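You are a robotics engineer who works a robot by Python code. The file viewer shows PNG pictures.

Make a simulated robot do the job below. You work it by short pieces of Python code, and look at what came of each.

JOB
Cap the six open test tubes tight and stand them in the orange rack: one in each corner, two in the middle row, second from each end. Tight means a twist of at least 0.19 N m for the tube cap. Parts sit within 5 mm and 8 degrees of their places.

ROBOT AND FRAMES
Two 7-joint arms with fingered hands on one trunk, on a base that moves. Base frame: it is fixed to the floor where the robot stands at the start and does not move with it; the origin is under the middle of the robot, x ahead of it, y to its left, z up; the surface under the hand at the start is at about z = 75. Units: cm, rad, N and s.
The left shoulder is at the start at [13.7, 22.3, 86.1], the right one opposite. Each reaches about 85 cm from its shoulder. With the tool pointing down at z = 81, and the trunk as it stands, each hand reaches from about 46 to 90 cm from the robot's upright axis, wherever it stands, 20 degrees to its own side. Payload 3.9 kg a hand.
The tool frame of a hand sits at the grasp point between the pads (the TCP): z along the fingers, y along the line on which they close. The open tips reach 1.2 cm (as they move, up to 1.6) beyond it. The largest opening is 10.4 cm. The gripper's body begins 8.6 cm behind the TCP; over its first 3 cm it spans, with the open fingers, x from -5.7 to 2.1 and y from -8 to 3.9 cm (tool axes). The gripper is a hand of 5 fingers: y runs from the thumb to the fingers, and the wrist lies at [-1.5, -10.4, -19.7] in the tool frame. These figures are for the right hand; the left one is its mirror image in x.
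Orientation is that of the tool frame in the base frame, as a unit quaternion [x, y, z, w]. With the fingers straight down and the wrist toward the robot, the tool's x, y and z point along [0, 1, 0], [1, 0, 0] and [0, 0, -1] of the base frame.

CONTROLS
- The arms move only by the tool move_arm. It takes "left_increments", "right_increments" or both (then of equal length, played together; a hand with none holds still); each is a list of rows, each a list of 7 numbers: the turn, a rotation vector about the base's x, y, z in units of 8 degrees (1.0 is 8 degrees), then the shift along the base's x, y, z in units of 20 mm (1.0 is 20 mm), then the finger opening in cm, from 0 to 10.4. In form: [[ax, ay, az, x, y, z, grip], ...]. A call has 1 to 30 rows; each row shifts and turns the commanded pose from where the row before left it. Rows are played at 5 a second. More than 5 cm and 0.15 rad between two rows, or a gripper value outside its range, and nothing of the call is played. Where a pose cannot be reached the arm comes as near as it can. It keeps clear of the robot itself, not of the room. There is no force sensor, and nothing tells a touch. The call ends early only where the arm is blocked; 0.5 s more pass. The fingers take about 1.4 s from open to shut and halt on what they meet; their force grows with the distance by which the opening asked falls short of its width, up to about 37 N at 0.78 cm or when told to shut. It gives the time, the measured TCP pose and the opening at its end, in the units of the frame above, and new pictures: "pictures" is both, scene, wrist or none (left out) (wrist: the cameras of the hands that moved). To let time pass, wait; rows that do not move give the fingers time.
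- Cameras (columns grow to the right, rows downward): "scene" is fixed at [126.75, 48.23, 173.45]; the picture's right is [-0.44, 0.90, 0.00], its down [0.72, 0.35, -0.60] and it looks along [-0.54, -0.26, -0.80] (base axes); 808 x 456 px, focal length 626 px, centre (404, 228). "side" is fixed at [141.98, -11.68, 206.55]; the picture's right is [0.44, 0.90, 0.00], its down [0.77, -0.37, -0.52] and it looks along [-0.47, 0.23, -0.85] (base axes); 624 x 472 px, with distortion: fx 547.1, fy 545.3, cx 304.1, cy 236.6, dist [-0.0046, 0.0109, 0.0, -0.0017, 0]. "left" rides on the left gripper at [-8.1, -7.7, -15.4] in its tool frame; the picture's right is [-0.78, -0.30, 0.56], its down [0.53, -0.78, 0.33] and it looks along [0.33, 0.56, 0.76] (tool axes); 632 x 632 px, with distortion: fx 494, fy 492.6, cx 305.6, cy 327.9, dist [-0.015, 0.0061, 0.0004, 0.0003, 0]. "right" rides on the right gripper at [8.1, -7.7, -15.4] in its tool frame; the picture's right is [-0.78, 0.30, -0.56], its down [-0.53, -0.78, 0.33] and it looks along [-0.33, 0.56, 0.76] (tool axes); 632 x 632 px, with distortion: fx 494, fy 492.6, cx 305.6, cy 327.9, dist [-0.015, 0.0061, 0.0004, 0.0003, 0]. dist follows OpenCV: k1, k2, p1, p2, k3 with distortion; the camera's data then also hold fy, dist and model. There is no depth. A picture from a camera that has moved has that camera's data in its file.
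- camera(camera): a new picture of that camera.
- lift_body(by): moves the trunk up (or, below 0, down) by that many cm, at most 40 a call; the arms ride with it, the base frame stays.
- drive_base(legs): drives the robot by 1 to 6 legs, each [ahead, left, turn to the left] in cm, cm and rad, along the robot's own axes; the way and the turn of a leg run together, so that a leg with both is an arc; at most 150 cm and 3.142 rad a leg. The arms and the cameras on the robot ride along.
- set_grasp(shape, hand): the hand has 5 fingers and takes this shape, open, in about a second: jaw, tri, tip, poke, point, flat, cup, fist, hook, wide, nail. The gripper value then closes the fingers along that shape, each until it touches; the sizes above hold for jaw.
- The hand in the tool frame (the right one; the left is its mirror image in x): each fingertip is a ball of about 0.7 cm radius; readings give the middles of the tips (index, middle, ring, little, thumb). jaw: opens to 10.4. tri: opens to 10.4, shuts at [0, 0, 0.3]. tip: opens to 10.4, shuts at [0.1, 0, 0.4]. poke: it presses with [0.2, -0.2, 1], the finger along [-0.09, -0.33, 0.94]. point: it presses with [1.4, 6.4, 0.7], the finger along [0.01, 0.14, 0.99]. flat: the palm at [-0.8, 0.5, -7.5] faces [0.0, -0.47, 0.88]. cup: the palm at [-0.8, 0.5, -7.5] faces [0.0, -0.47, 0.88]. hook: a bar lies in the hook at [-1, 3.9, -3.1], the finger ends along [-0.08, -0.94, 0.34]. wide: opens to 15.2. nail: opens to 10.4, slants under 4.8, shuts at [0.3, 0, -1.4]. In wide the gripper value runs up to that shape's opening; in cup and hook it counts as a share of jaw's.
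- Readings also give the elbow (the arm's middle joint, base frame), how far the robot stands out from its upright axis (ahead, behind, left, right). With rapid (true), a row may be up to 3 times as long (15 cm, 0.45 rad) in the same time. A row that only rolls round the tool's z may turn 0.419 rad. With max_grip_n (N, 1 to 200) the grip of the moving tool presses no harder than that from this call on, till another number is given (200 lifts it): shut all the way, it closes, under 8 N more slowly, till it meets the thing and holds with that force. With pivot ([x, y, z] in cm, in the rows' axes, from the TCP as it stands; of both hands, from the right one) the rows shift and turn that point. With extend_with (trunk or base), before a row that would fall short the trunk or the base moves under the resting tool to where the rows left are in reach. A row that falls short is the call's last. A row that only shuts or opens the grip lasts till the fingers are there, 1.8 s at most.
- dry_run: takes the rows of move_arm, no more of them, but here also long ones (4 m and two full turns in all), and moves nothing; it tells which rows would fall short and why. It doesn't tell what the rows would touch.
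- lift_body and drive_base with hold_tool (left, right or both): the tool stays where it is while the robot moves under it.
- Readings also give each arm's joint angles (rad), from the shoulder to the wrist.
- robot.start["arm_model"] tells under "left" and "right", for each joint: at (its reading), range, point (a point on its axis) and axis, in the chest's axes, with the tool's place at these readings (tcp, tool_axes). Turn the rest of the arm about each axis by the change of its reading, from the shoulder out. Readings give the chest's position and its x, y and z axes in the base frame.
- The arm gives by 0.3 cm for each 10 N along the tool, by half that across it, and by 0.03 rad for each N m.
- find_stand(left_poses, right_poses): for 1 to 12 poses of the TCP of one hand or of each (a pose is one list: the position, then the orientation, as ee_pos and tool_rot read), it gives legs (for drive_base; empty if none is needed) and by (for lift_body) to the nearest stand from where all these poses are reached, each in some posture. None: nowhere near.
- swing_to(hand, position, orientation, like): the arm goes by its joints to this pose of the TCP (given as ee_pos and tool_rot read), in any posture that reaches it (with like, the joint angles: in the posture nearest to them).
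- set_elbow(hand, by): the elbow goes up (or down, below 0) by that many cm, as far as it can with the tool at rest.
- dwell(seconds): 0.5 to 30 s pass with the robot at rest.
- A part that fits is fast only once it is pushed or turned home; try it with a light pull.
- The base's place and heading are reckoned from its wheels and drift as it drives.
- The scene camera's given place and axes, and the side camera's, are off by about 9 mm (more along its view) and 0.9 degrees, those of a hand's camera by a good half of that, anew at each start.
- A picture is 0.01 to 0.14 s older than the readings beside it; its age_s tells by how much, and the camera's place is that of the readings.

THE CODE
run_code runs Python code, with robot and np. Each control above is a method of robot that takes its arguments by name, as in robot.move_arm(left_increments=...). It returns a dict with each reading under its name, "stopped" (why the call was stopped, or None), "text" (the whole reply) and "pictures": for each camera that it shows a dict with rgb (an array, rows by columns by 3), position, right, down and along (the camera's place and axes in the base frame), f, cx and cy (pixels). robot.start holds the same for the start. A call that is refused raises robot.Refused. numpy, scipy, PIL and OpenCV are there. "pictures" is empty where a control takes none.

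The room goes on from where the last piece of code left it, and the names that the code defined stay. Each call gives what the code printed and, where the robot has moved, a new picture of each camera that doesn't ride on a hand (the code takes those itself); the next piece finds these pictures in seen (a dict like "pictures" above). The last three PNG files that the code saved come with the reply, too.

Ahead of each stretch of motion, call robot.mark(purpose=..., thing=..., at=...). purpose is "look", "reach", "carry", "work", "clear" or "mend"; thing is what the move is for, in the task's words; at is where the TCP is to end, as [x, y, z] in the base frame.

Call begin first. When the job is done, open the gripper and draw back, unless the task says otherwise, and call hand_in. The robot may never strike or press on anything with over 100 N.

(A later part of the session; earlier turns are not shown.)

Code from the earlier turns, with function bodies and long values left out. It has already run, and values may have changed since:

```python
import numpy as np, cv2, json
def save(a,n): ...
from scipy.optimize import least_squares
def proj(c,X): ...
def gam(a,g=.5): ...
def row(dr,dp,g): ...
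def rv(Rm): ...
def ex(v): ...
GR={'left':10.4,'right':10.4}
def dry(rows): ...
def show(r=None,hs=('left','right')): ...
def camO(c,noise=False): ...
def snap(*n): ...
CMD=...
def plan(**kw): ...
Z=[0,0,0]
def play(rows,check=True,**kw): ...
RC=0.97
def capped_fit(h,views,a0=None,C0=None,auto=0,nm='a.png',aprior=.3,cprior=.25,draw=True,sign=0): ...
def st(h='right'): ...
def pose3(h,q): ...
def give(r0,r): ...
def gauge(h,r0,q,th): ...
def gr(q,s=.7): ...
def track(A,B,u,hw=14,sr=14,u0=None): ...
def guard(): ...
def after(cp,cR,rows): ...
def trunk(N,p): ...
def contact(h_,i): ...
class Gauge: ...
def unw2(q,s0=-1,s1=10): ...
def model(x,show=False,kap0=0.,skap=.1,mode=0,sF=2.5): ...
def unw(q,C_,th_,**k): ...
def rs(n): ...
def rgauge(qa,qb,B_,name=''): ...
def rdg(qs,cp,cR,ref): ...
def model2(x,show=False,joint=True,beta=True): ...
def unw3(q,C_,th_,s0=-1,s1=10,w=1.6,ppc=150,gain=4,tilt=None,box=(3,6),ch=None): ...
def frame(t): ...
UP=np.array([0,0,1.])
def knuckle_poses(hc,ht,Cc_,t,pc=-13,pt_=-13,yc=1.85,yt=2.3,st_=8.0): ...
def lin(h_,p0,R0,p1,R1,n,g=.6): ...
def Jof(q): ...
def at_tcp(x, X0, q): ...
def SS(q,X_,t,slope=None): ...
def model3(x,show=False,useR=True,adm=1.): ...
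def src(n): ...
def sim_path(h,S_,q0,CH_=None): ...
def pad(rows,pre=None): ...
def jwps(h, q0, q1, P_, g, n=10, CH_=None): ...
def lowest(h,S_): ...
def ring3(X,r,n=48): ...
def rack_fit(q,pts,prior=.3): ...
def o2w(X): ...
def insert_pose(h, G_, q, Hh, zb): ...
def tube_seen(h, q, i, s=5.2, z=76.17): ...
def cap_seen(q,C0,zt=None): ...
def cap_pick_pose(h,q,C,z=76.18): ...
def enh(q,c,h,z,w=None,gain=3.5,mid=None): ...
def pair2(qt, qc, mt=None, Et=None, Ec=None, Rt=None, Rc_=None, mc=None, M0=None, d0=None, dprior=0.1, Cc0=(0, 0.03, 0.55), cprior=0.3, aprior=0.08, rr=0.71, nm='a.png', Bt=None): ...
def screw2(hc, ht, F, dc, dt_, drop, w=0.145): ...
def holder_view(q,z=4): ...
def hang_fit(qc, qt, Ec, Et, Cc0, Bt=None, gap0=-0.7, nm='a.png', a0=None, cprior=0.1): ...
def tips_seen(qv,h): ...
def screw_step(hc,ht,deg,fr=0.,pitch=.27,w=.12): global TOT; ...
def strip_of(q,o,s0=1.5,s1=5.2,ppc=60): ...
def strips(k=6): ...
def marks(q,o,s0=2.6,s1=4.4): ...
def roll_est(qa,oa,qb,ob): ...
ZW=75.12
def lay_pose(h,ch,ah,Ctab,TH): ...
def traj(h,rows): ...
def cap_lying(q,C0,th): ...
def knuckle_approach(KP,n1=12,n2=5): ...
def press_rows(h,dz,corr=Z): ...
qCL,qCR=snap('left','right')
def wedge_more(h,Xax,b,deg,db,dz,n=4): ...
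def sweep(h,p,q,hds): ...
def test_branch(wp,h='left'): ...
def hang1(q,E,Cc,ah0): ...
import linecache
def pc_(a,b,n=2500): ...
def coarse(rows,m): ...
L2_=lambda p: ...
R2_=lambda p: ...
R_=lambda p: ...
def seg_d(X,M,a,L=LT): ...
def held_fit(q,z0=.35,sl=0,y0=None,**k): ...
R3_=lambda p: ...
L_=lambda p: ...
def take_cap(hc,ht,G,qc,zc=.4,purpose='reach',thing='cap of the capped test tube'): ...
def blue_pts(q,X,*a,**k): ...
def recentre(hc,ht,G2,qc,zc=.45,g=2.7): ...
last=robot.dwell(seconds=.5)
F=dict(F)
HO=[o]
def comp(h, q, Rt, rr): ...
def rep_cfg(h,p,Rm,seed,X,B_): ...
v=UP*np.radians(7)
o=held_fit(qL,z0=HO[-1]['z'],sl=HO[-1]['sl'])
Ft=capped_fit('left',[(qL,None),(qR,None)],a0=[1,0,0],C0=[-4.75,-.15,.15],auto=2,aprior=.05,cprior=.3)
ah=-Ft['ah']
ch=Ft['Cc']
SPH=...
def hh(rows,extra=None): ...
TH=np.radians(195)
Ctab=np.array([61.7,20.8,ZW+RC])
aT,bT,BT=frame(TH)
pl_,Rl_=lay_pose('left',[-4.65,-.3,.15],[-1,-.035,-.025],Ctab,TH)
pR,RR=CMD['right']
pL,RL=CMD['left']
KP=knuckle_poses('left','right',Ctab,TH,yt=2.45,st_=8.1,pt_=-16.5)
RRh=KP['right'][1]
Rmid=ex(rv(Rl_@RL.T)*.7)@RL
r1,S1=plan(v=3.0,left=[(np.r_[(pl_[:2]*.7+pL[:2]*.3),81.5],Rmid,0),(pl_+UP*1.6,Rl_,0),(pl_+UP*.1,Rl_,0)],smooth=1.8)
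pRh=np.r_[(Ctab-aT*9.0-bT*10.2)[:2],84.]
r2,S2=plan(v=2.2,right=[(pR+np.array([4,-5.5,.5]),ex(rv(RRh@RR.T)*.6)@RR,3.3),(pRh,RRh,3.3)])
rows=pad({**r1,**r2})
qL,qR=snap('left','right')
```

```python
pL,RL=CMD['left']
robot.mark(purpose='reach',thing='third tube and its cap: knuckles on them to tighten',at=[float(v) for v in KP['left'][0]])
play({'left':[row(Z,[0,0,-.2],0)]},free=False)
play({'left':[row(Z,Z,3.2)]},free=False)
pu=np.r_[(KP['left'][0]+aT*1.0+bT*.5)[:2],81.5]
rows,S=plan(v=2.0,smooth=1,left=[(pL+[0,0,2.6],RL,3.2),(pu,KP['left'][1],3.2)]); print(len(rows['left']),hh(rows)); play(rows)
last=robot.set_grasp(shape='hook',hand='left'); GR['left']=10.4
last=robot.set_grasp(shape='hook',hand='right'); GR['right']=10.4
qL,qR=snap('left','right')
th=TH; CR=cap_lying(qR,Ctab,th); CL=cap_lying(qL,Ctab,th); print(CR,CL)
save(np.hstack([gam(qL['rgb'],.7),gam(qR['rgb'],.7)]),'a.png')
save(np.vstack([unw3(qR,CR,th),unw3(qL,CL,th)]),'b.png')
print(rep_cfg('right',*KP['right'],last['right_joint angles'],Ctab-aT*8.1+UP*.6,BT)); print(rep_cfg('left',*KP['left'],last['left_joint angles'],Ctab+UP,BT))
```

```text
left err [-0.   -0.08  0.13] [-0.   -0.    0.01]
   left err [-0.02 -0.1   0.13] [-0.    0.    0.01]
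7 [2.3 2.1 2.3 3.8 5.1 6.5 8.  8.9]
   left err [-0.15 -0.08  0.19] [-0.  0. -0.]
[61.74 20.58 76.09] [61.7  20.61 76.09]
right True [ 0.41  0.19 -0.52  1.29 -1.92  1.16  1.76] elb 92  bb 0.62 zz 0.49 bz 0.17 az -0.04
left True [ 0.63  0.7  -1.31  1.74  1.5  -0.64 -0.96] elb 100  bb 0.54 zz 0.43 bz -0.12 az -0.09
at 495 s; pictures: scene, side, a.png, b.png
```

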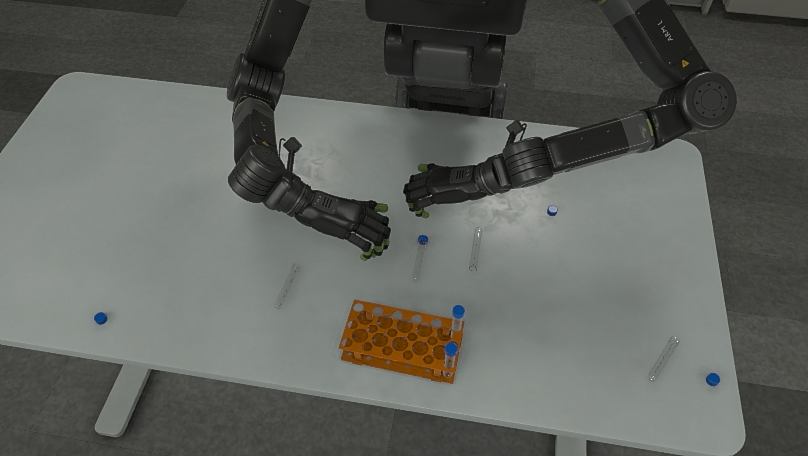

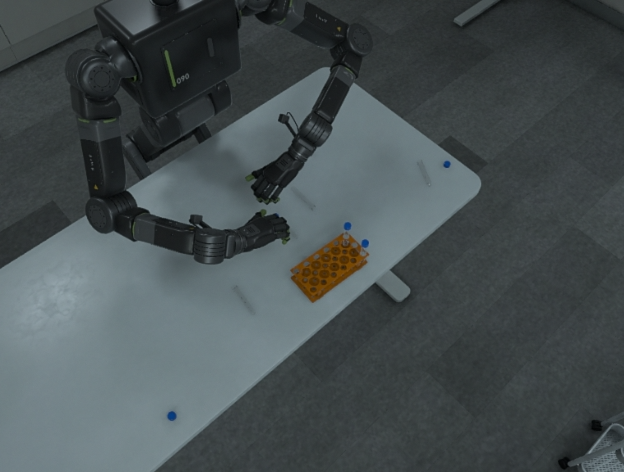

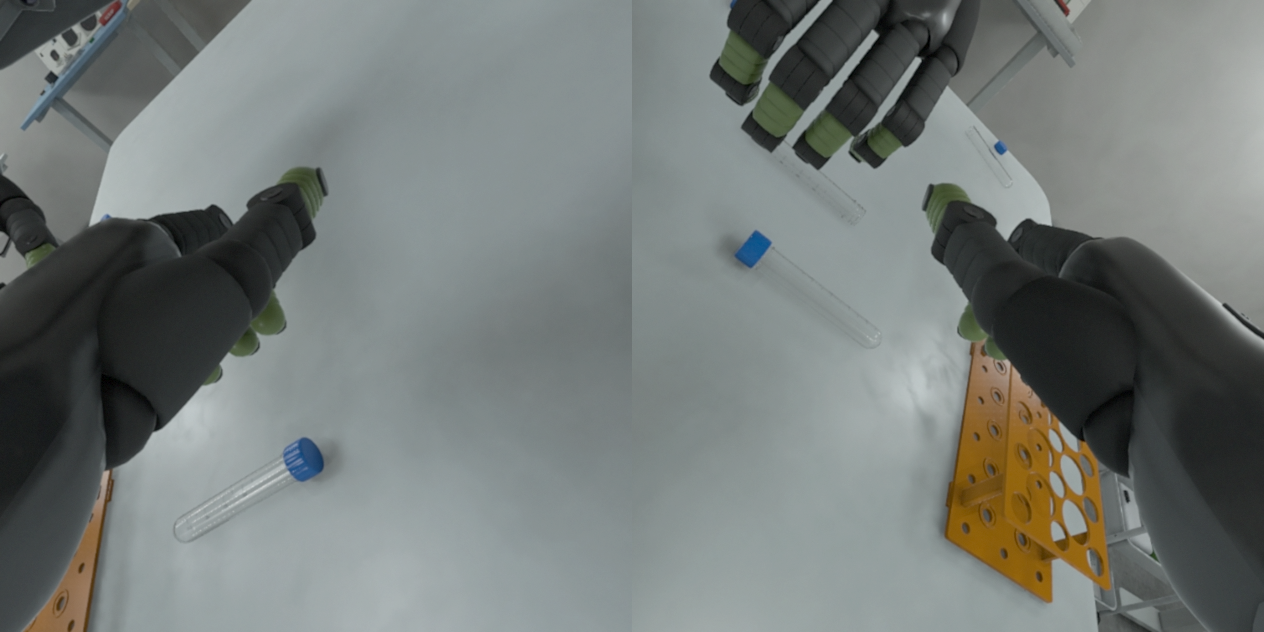

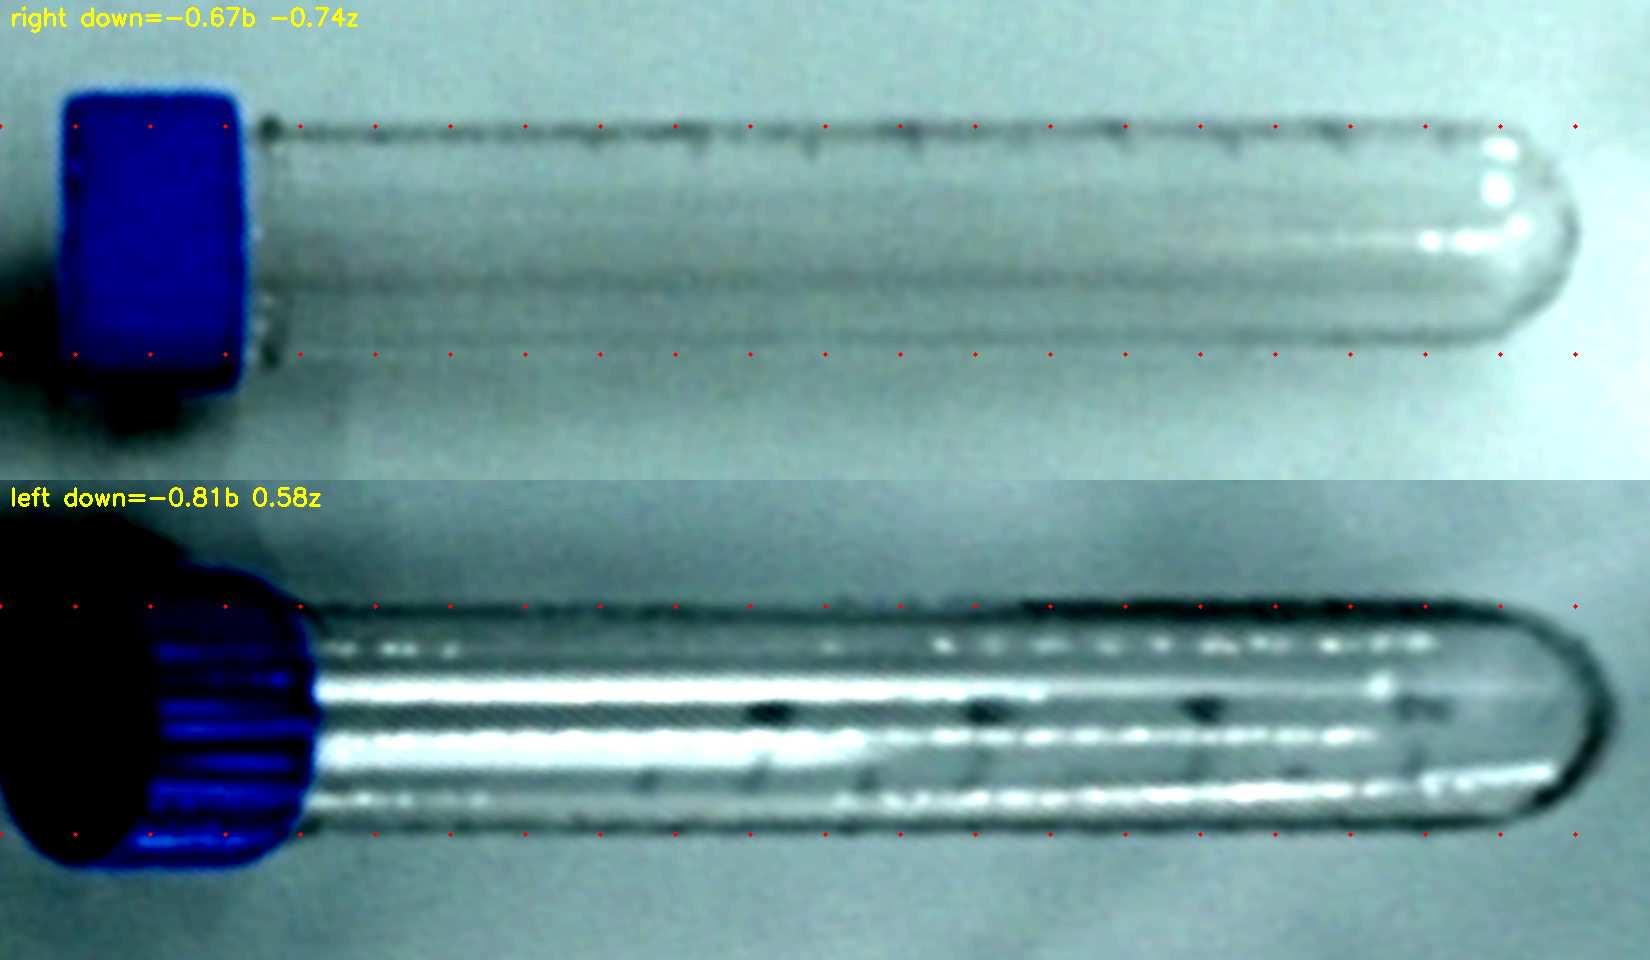

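```python
C4=(CR+CL)/2; th5=np.radians(195.35); a5,b5,B5=frame(th5)
KP=knuckle_poses('left','right',C4,th5,yt=2.45,st_=8.1,pt_=-16.5); KP['left']=(KP['left'][0]+a5*.32,KP['left'][1])
print(KP['left'][0],KP['right'][0])
rows=knuckle_approach(KP); print(dry(rows))
play(rows,free=False,max_grip_n=200); show()
qAL,qAR=snap('left','right')
save(np.vstack([unw3(qAR,C4,th5,gain=3),unw3(qAL,C4,th5,gain=3)]),'b.png')
save(cv2.resize(np.hstack([gam(qAL['rgb'],.7),gam(qAR['rgb'],.7)]),(1896,948),interpolation=cv2.INTER_CUBIC),'a.png')
```

```text
[58.38 20.99 73.79] [70.98 21.4  73.26]
every row is in reach
   left err [-0.13  0.08 -0.07] [-0. -0.  0.]
   right err [-0.1  -0.13  0.1 ] [ 0. -0. -0.]
t 499.1 stopped None chest [27.19, 9.9, 121.03]
left [58.25 21.07 74.22] x [0.96 0.27 0.  ] z [ 0.06 -0.22 -0.97] hd -74.6 w 0.25 
   q [0.614, 0.707, -1.307, 1.777, 1.447, -0.634, -0.904] elb [34.6, 55.39, 99.83] 
   tips [[-0.75, 0.2, -5.21], [1.03, 0.15, -4.86], [2.75, -0.14, -5.39], [4.37, -0.22, -6.14], [-4.88, 4.77, -4.25]]
right [70.88 21.27 73.86] x [-0.96 -0.26 -0.09] z [ 0.01  0.3  -0.95] hd 106.6 w 0.24 
   q [0.4, 0.208, -0.518, 1.326, -1.911, 1.175, 1.775] elb [51.41, -12.84, 91.8] 
   tips [[0.72, 0.24, -5.22], [-0.98, 0.24, -4.88], [-2.74, -0.17, -5.39], [-4.45, -0.32, -6.18], [4.95, 4.87, -4.1]]
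at 499 s; pictures: scene, side, b.png, a.png
```

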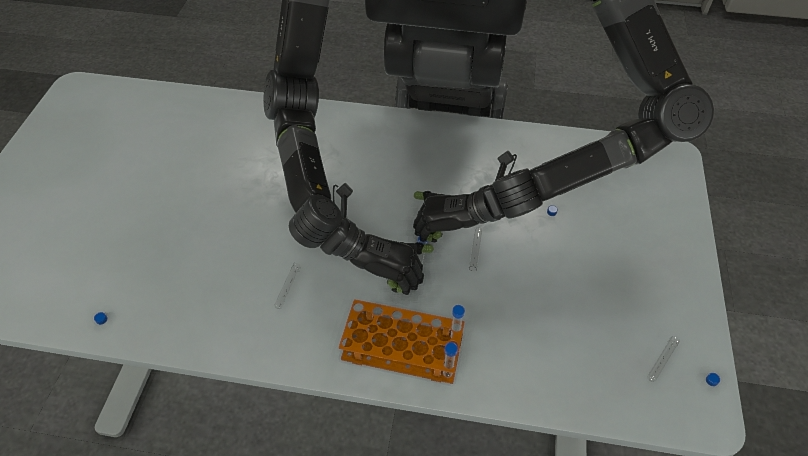

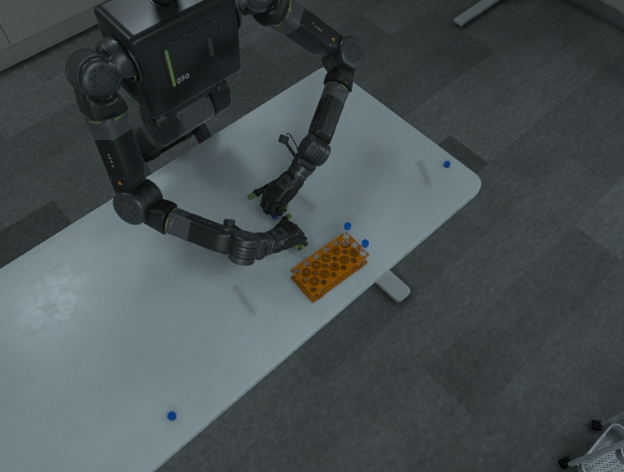

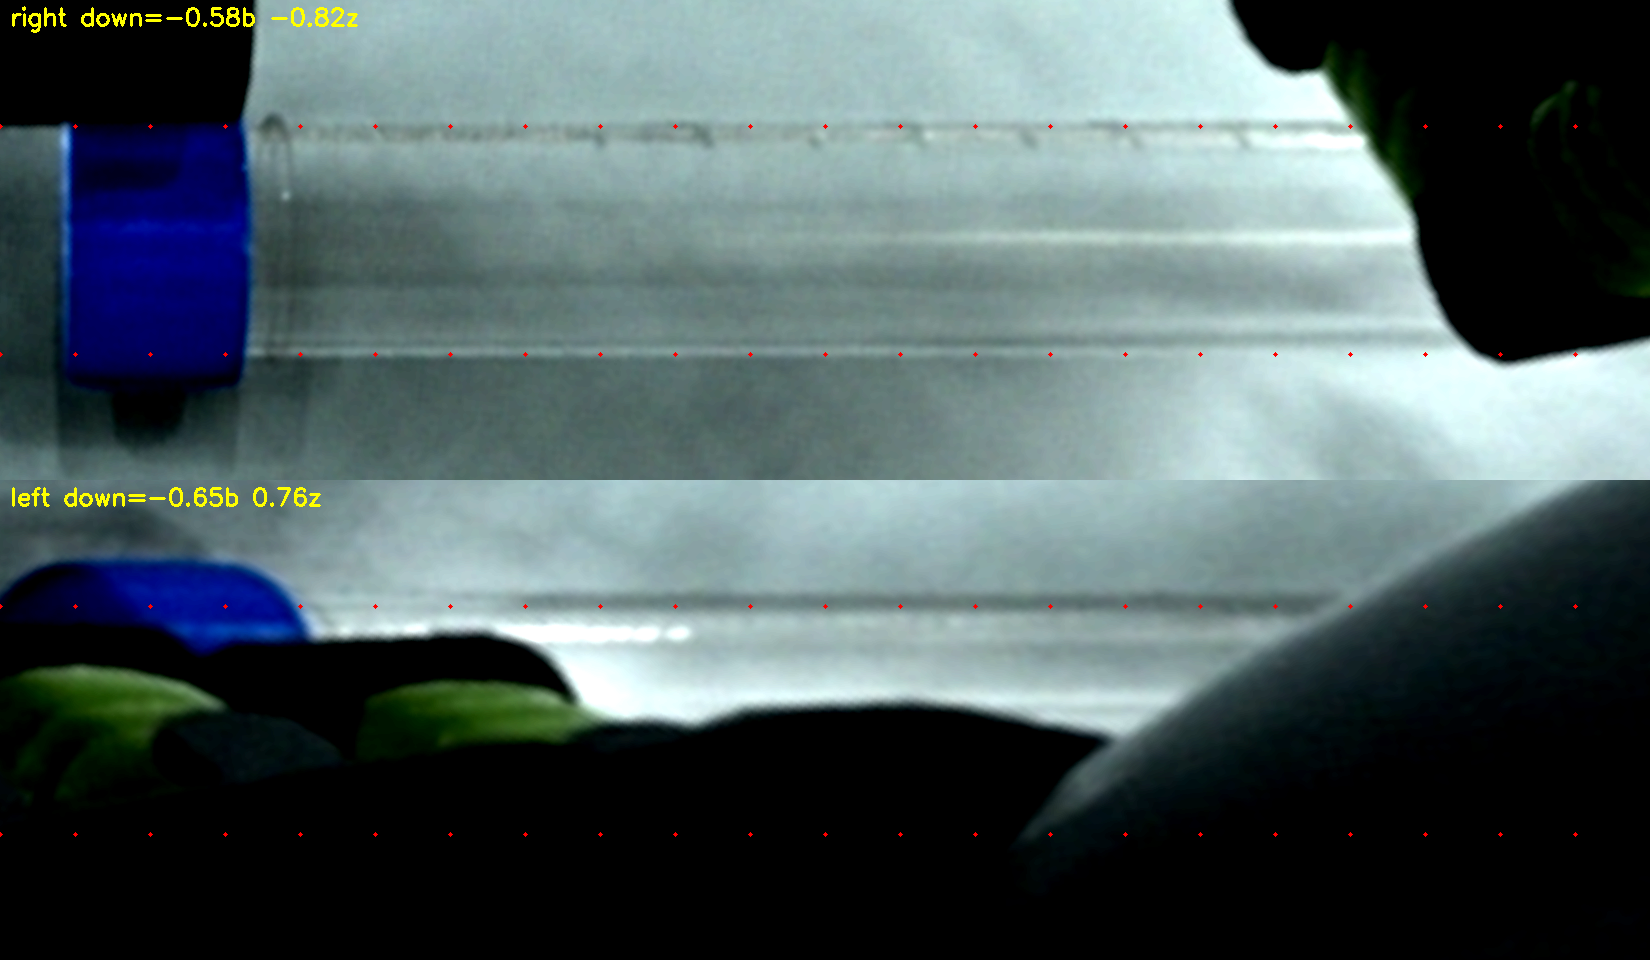

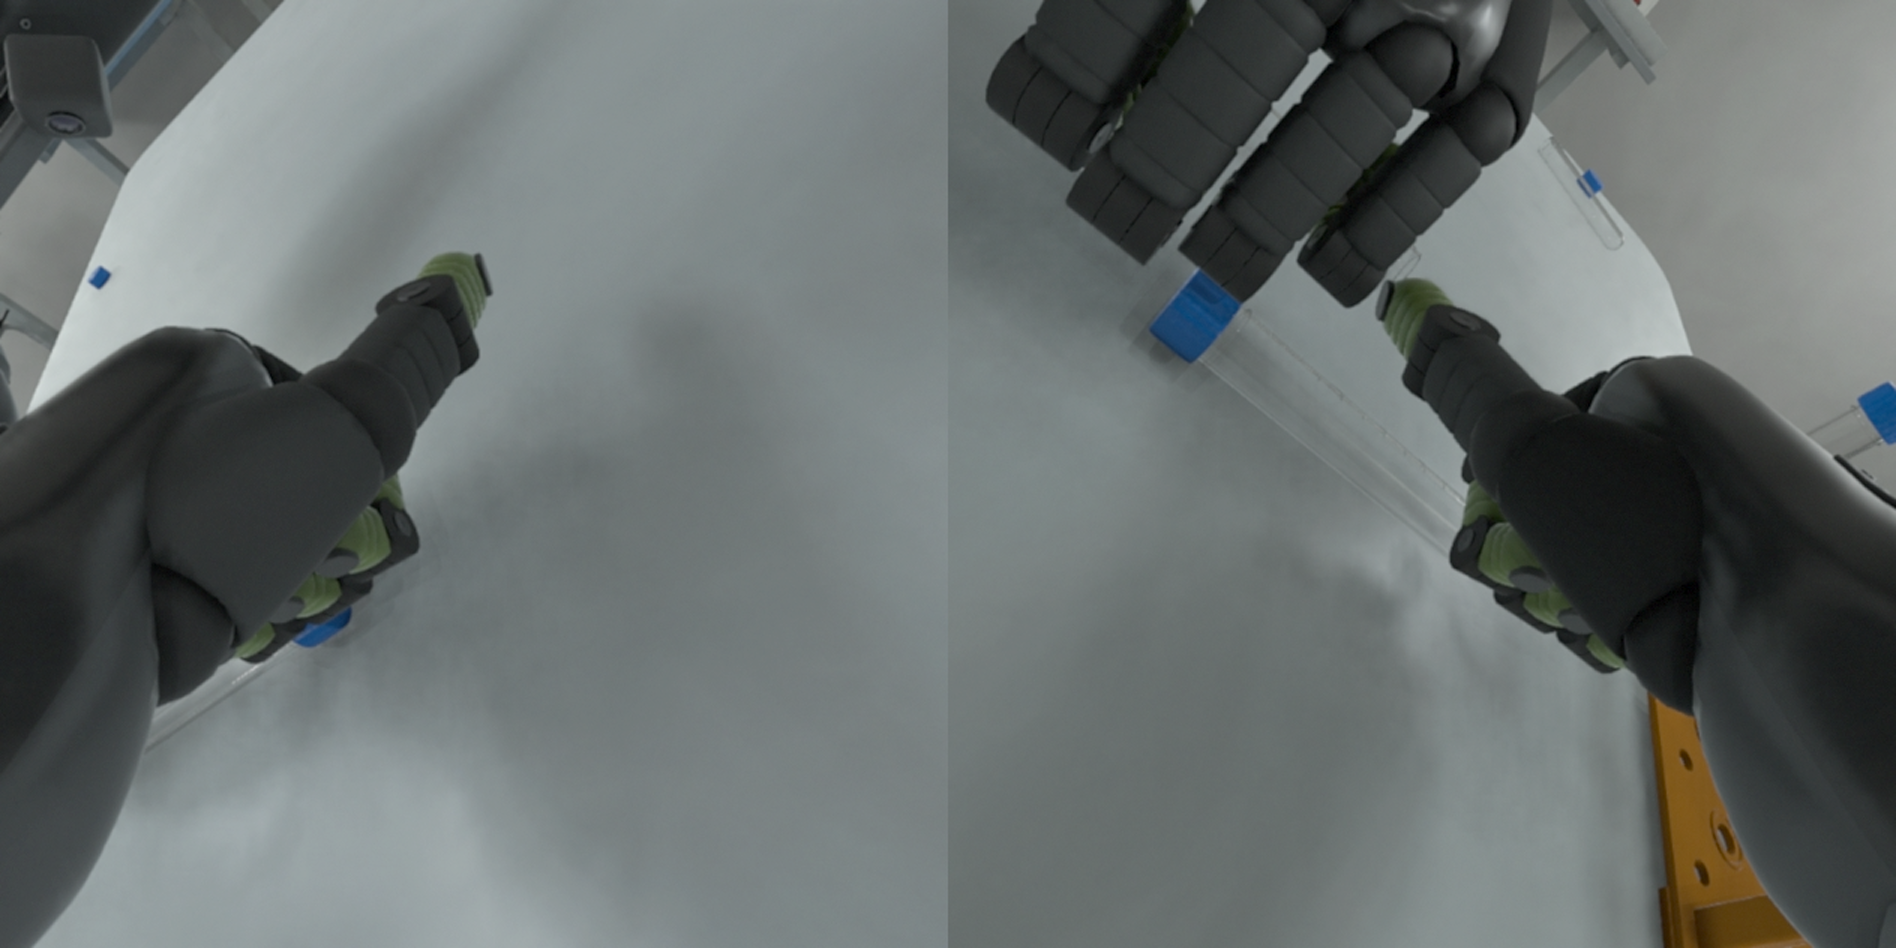

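```python
robot.mark(purpose='work',thing='third cap: tighten it by rolling the tube on the table',at=[float(v) for v in KP['right'][0]+b5*2-UP*2.3])
eL=(qAL['tool'][0]-CMD['left'][0])*[1,1,0]; eR=(qAR['tool'][0]-CMD['right'][0])*[1,1,0]; print(eL,eR)
def press_rows(h,dz,corr=Z,lat=Z):
    p=CMD[h][0]; d=p[2]-(KP[h][0][2]-dz)
    return [row(Z,np.array(corr)-UP*.3,.6)]+[row(Z,(-UP*(d-.3)+np.array(lat))*f,.6) for f in(.14,.2,.22,.2,.15,.09)]
z6L=pose3('left',qAL); z6R=pose3('right',qAR)
play({'left':press_rows('left',2.45,-eL*.6,b5*.4)},free=False)
qBL,qBR,qBs,qBd=snap('left','right','scene','side'); z7L=pose3('left',qBL)
gauge('left',z6L,qBL,th5)
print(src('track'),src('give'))
save(np.vstack([unw3(q,C4,th5,gain=3) for q in(qAR,qBR)]),'b.png')
```

```text
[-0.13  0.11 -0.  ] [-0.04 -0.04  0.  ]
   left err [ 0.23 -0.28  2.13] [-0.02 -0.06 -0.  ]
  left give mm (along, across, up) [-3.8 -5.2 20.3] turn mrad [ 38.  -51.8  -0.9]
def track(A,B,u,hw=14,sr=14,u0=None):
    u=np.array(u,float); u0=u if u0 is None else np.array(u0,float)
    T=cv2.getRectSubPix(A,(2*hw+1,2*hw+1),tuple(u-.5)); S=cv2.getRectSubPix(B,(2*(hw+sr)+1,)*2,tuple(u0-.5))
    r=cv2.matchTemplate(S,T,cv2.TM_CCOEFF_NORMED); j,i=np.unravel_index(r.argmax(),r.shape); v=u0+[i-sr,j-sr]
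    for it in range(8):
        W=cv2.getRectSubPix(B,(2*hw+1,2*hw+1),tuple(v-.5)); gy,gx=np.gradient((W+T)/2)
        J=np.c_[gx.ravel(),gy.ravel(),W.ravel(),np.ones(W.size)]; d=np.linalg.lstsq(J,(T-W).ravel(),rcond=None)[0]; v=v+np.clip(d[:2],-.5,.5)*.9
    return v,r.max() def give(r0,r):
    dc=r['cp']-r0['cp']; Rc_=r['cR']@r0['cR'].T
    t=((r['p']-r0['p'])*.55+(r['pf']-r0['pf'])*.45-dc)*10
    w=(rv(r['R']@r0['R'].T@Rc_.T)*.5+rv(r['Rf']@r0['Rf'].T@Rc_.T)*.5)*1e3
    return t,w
at 501 s; pictures: scene, side, b.png
```

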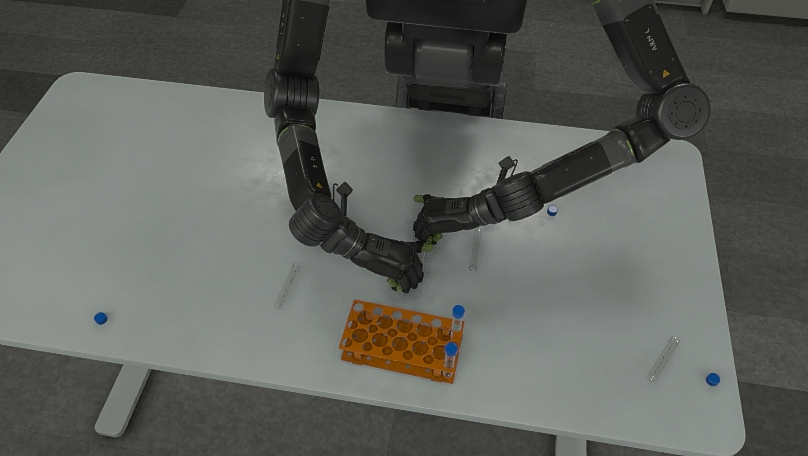

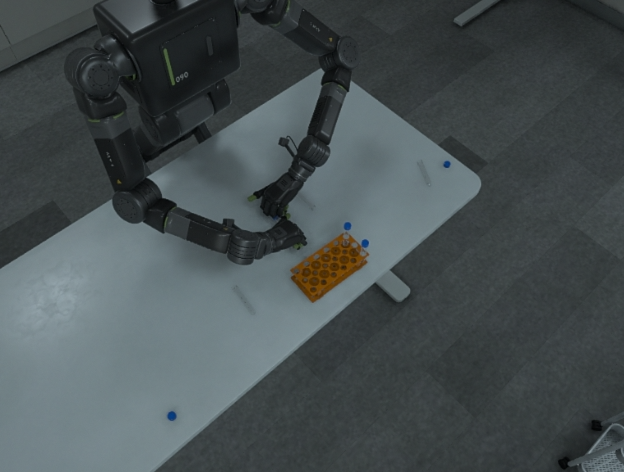

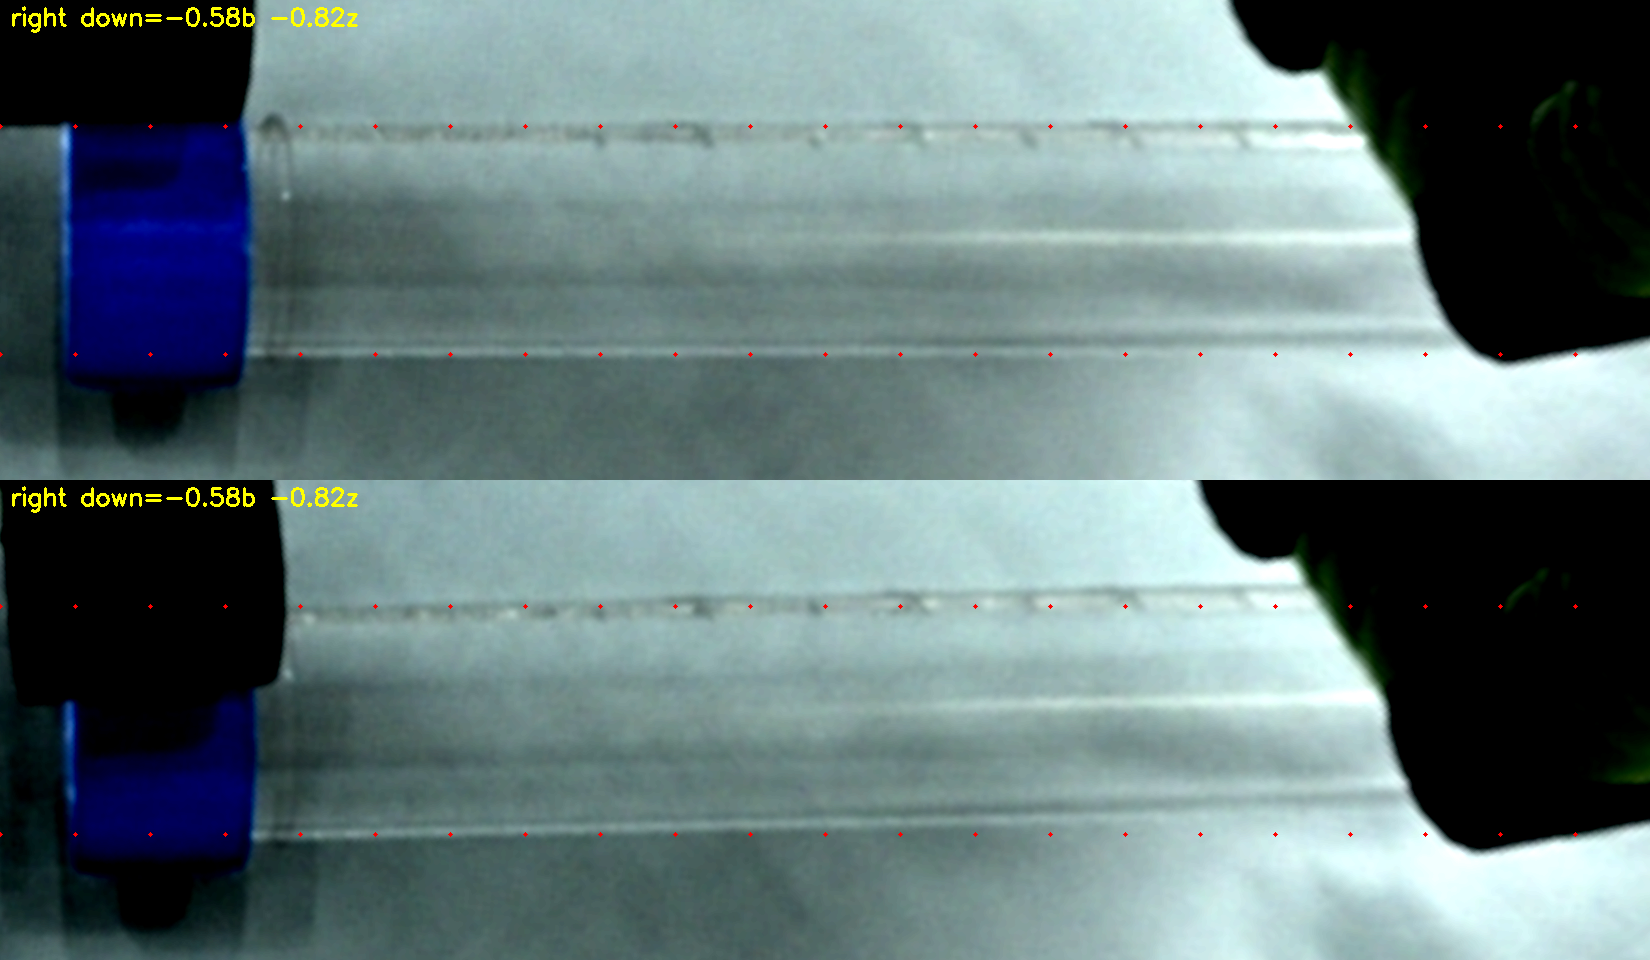

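```python
class FG:
    # change of the force on a pressing hand, from its pose readings and from the fixed cameras
    def __init__(s,h,q,fixed,X,th,pts=((1,4.5,-4.5),(1,4,-8),(-1.5,4.5,-6),(1.5,1,-11),(1.5,-2,-13.5))):
        s.h=h; s.z=pose3(h,q); s.fixed=fixed; s.p,s.R=q['tool']; s.B=frame(th)[2]; s.C=comp(h,q['state'][h+'_joint angles'],s.R,np.array(X)-s.p)
        s.P=s.p+(np.array(pts)*(1 if h=='left' else [-1,1,1]))@s.R.T
    def __call__(s,q,fixed,nm=''):
        t,w=give(s.z,pose3(s.h,q)); A=[s.C/np.array([.8]*3+[3.]*3)[:,None]]; y=[np.r_[t,w]/np.array([.8]*3+[3.]*3)]; A2=[];y2=[]
        for f0,f1 in zip(s.fixed,fixed):
            cam=camO(f0); I0,I1=gr(f0),gr(f1)
            for X in s.P:
                u=proj(cam,X)[0]; v,c=track(I0,I1,u,hw=7,sr=6)
                if c<.85: continue
                Jp=np.array([proj(cam,X+e*.1)[0]-u for e in np.eye(3)]).T
                M_=s.C[:3]+np.cross(s.C[3:].T*1e-3,(X-s.p)*10).T
                A2.append(Jp@M_/.3); y2.append((v-u)/.3)
        F1=np.linalg.lstsq(A[0],y[0],rcond=None)[0]
        f=least_squares(lambda F_:np.r_[np.vstack(A2)@F_-np.concatenate(y2),F_/6.*[0,0,1]+s.B[0]@F_/6.*np.array([1,0,0])],Z*0.,loss='soft_l1').x if A2 else F1
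        fa=least_squares(lambda F_:np.r_[np.vstack(A+A2)@F_-np.concatenate(y+y2)],Z*0.,loss='soft_l1').x
        print(nm,'give mm',np.round(s.B@t,1),'| N by pose',np.round(s.B@F1,1),'by cameras',np.round(s.B@f,1),len(A2),'both',np.round(s.B@fa,1),'twist %.3f Nm'%((s.B@fa)[1]*.0193)); return (s.B@fa)[1]*.0193
FL=FG('left',qBL,[qBs,qBd],np.r_[C4[:2],77.05],th5)
play({'right':press_rows('right',2.3,-eR*.6,-b5*.13)},free=False)
qCL,qCR,qCs,qCd=snap('left','right','scene','side'); FL(qCL,[qCs,qCd],'pressed'); gauge('right',z6R,qCR,th5); z7R=pose3('right',qCR); print(last['stopped'])
save(np.vstack([unw3(q,C4,th5,gain=3) for q in(qBR,qCR)]),'b.png')
```

```text
right err [-0.17  0.05  2.22] [0.04 0.01 0.  ]
Traceback (most recent call last):
  File "code322", line 22, in <module>
    qCL,qCR,qCs,qCd=snap('left','right','scene','side'); FL(qCL,[qCs,qCd],'pressed'); gauge('right',z6R,qCR,th5); z7R=pose3('right',qCR); print(last['stopped'])
                                                         ~~^^^^^^^^^^^^^^^^^^^^^^^^^
  File "code322", line 17, in __call__
    f=least_squares(lambda F_:np.r_[np.vstack(A2)@F_-np.concatenate(y2),F_/6.*[0,0,1]+s.B[0]@F_/6.*np.array([1,0,0])],Z*0.,loss='soft_l1').x if A2 else F1
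                                                                                                                      ~^~~
TypeError: can't multiply sequence by non-int of type 'float'
at 503 s; pictures: scene, side
```

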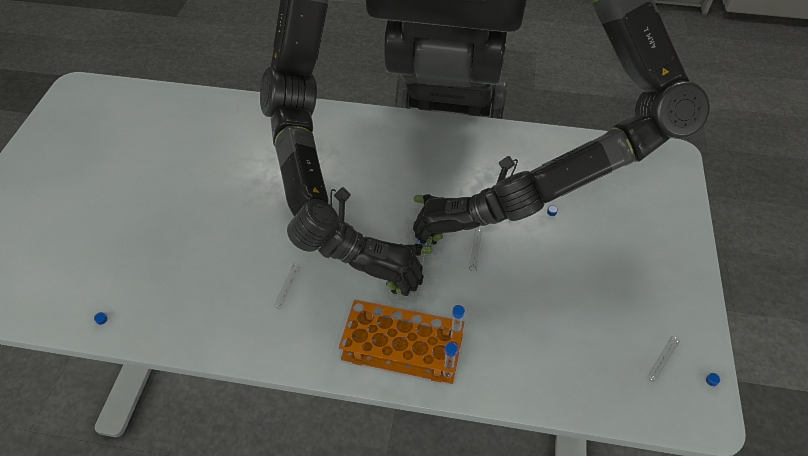

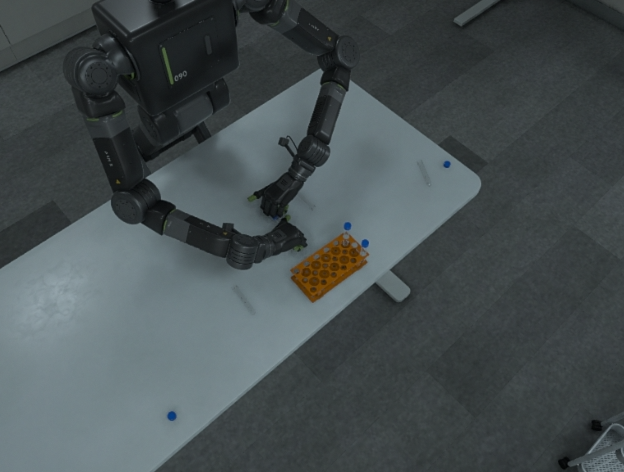

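```python
s_=''.join(linecache.getlines('code322')); s_=s_[:s_.index("FL=FG(")].replace("Z*0.","np.zeros(3)"); _o=FL; exec(s_); FL.__class__=FG
FL(qCL,[qCs,qCd],'pressed'); gauge('right',z6R,qCR,th5); z7R=pose3('right',qCR); print(last['stopped'])
save(np.vstack([unw3(q,C4,th5,gain=3) for q in(qBR,qCR)]),'b.png')
def incontact(q,X): return np.round(q['tool'][1].T@(np.array(X)-q['tool'][0]),2)
print(incontact(qCR,np.r_[(C4-a5*8.1)[:2],75.89]),incontact(qCL,np.r_[C4[:2],76.09]))
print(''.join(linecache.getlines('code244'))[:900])
```

```text
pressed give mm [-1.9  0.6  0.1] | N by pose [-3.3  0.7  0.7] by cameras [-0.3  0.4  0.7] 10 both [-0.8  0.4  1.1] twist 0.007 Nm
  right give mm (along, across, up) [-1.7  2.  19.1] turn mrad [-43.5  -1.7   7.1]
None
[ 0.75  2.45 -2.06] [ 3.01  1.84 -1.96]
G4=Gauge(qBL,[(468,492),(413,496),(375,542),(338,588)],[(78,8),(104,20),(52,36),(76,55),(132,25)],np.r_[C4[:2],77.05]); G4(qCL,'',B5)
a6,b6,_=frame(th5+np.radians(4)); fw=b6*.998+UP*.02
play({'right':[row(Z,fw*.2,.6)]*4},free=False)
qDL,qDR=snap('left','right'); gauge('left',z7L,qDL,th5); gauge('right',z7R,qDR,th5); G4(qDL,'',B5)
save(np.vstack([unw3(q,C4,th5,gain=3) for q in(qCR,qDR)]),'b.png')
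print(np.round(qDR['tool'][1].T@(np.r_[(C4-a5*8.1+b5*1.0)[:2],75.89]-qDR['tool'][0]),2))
at 503 s; pictures: b.png
```

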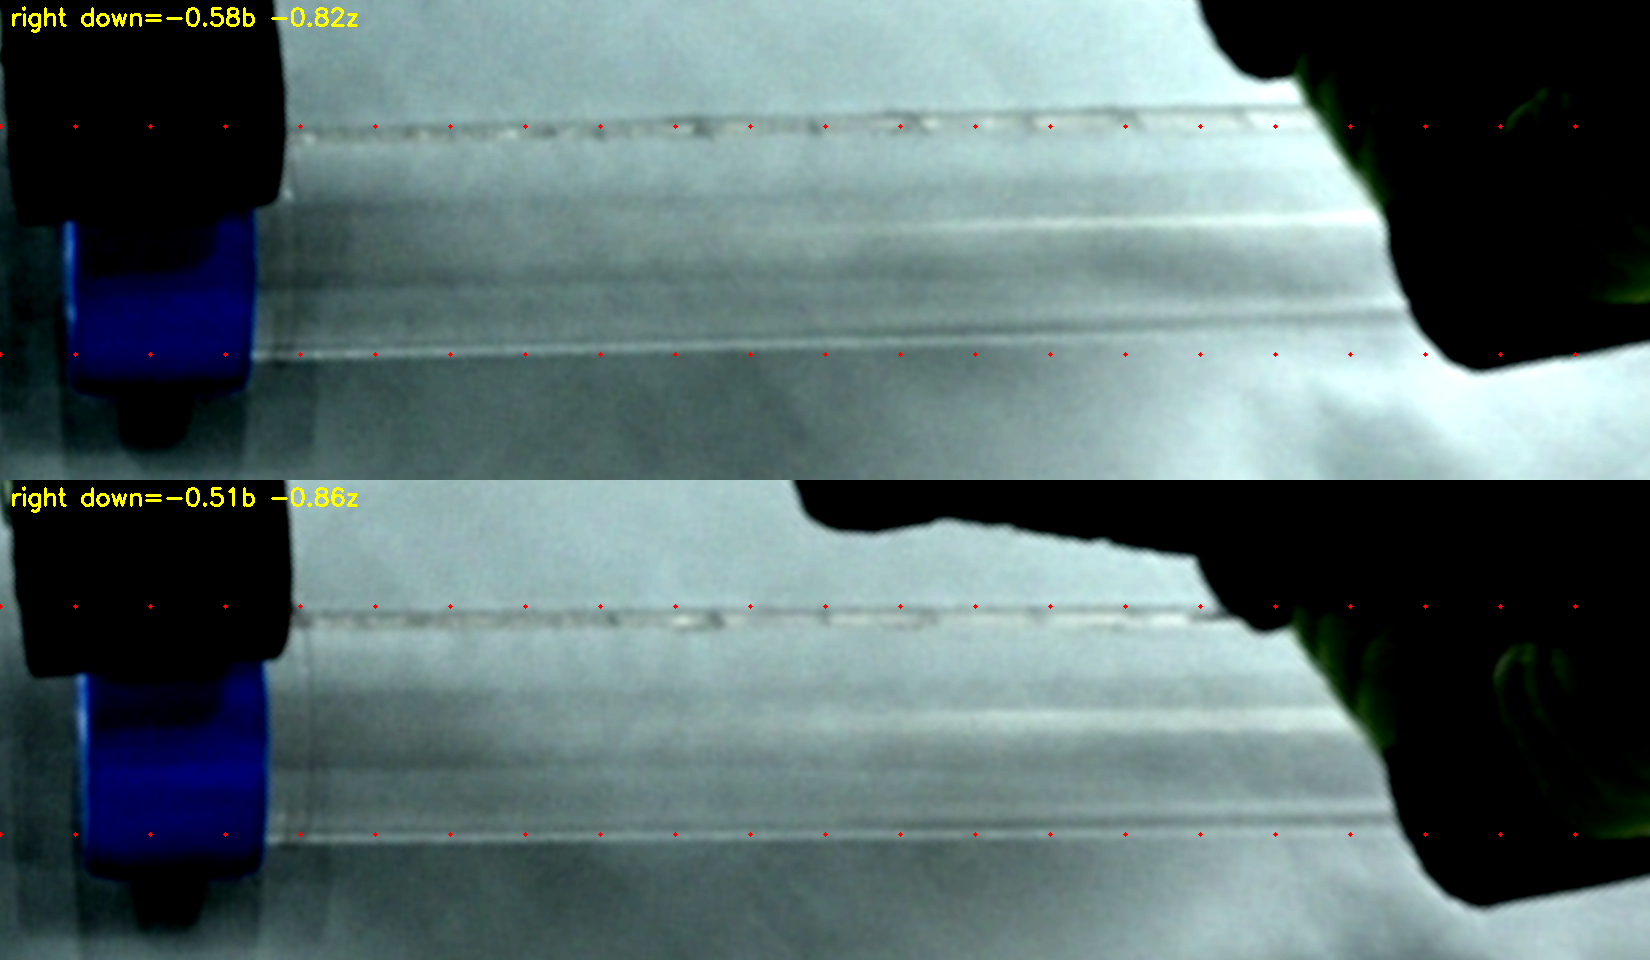

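```python
def roll_step(n,slope,dth=0,nm='',step=.2):
    b_=frame(th5+np.radians(dth))[1]
    play({'right':[row(Z,(b_+UP*slope)*step,.6)]*n},free=False)
    qL,qR,qs,qd=snap('left','right','scene','side'); T=FL(qL,[qs,qd],nm); gauge('right',z6R,qR,th5)
    if last['stopped']: print(last['stopped'])
    QT.append(qR); return T,qL,qR
QT=[qCR]
T,qDL,qDR=roll_step(9,.02,2,'1.8 cm')
save(np.vstack([unw3(q,C4,th5,gain=3) for q in QT[-2:]]),'b.png')
```

```text
right err [ 0.51 -0.36  2.3 ] [ 0.04  0.01 -0.  ]
1.8 cm give mm [-1.2  3.3 -0.7] | N by pose [-1.6  6.3  0.2] by cameras [0.7 5.9 1.3] 10 both [0.5 5.9 1.3] twist 0.114 Nm
  right give mm (along, across, up) [-5.6 -3.1 19.9] turn mrad [-41.9   0.7   0.9]
at 505 s; pictures: scene, side, b.png
```

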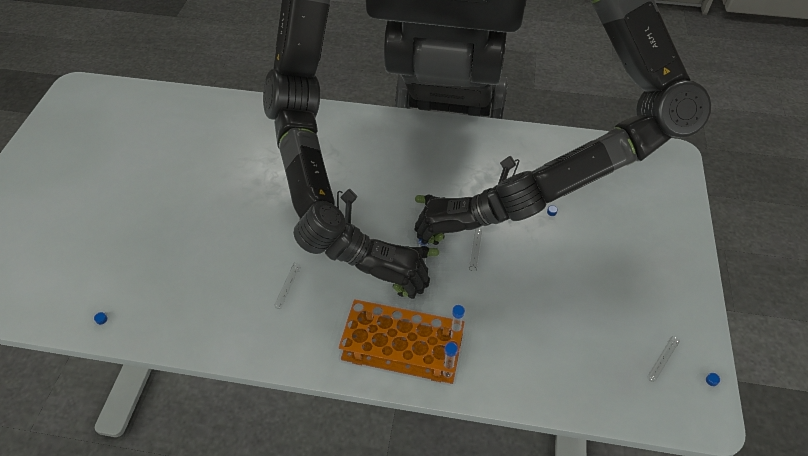

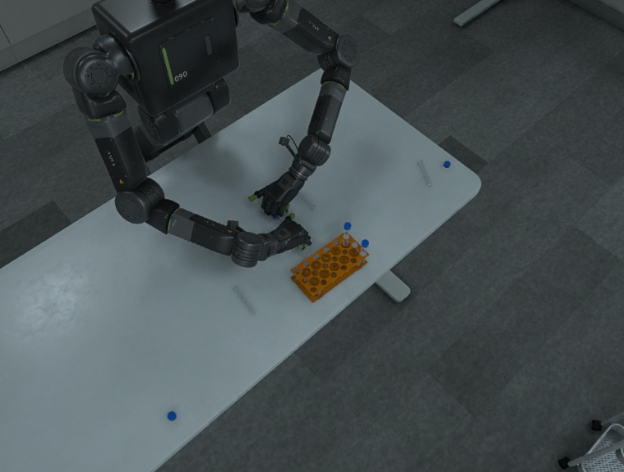

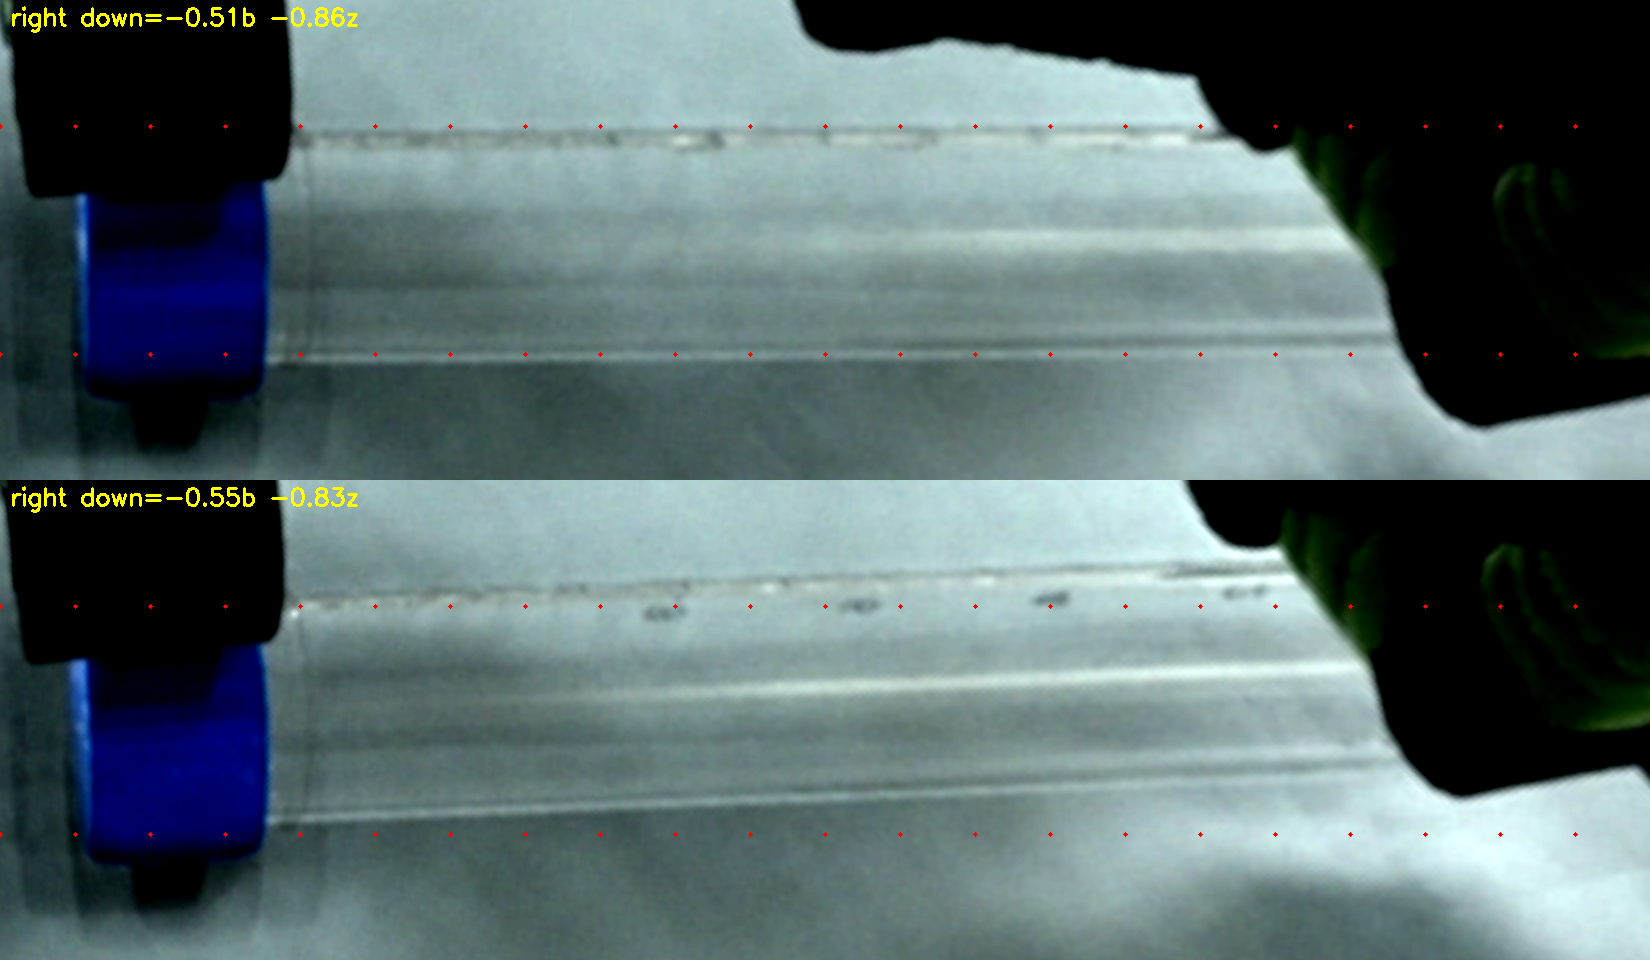

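```python
s_=s_.replace("y2.append((v-u)/.3)","y2.append((v-u-Jp@((CMD[s.h][0]-s.z['cp'])*10))/.3)"); exec(s_); FL.__class__=FG
def roll2(dr,dl,wedge,sb,dth,nm,da=0,slope=.03,n=6,dzl=0):
    a_,b_,_=frame(th5+np.radians(dth))
    rows=wedge_more('right',np.r_[(C4-a5*8.1+b5*sb)[:2],75.89],b_+a_*da/dr,wedge,dr,-slope*dr,n=n)
    if dl: rows['left']=[row(Z,(-b_*dl+UP*dzl)/n,.6)]*n
    play(rows,free=False)
    qL,qR,qs,qd=snap('left','right','scene','side'); T=FL(qL,[qs,qd],nm); gauge('right',z6R,qR,th5)
    if last['stopped']: print(last['stopped'])
    QT.append(qR); return T,qL,qR
T,qEL,qER=roll2(1.0,.5,2,.75,5,'second',da=-.25,slope=.05)
save(np.vstack([unw3(q,C4,th5,gain=3,w=2) for q in QT[-2:]]),'b.png')
```

```text
right err [ 0.37 -0.38  2.36] [0.04 0.01 0.  ]
   left err [ 0.38 -0.13  2.08] [-0.02 -0.06  0.01]
second give mm [-2.1  3.2 -0.2] | N by pose [-5.6  6.  -0.3] by cameras [-2.6  5.1  1.1] 10 both [-2.9  5.1  1. ] twist 0.099 Nm
  right give mm (along, across, up) [-4.9 -3.8 20.3] turn mrad [-38.2   0.8   5. ]
at 507 s; pictures: scene, side, b.png
```

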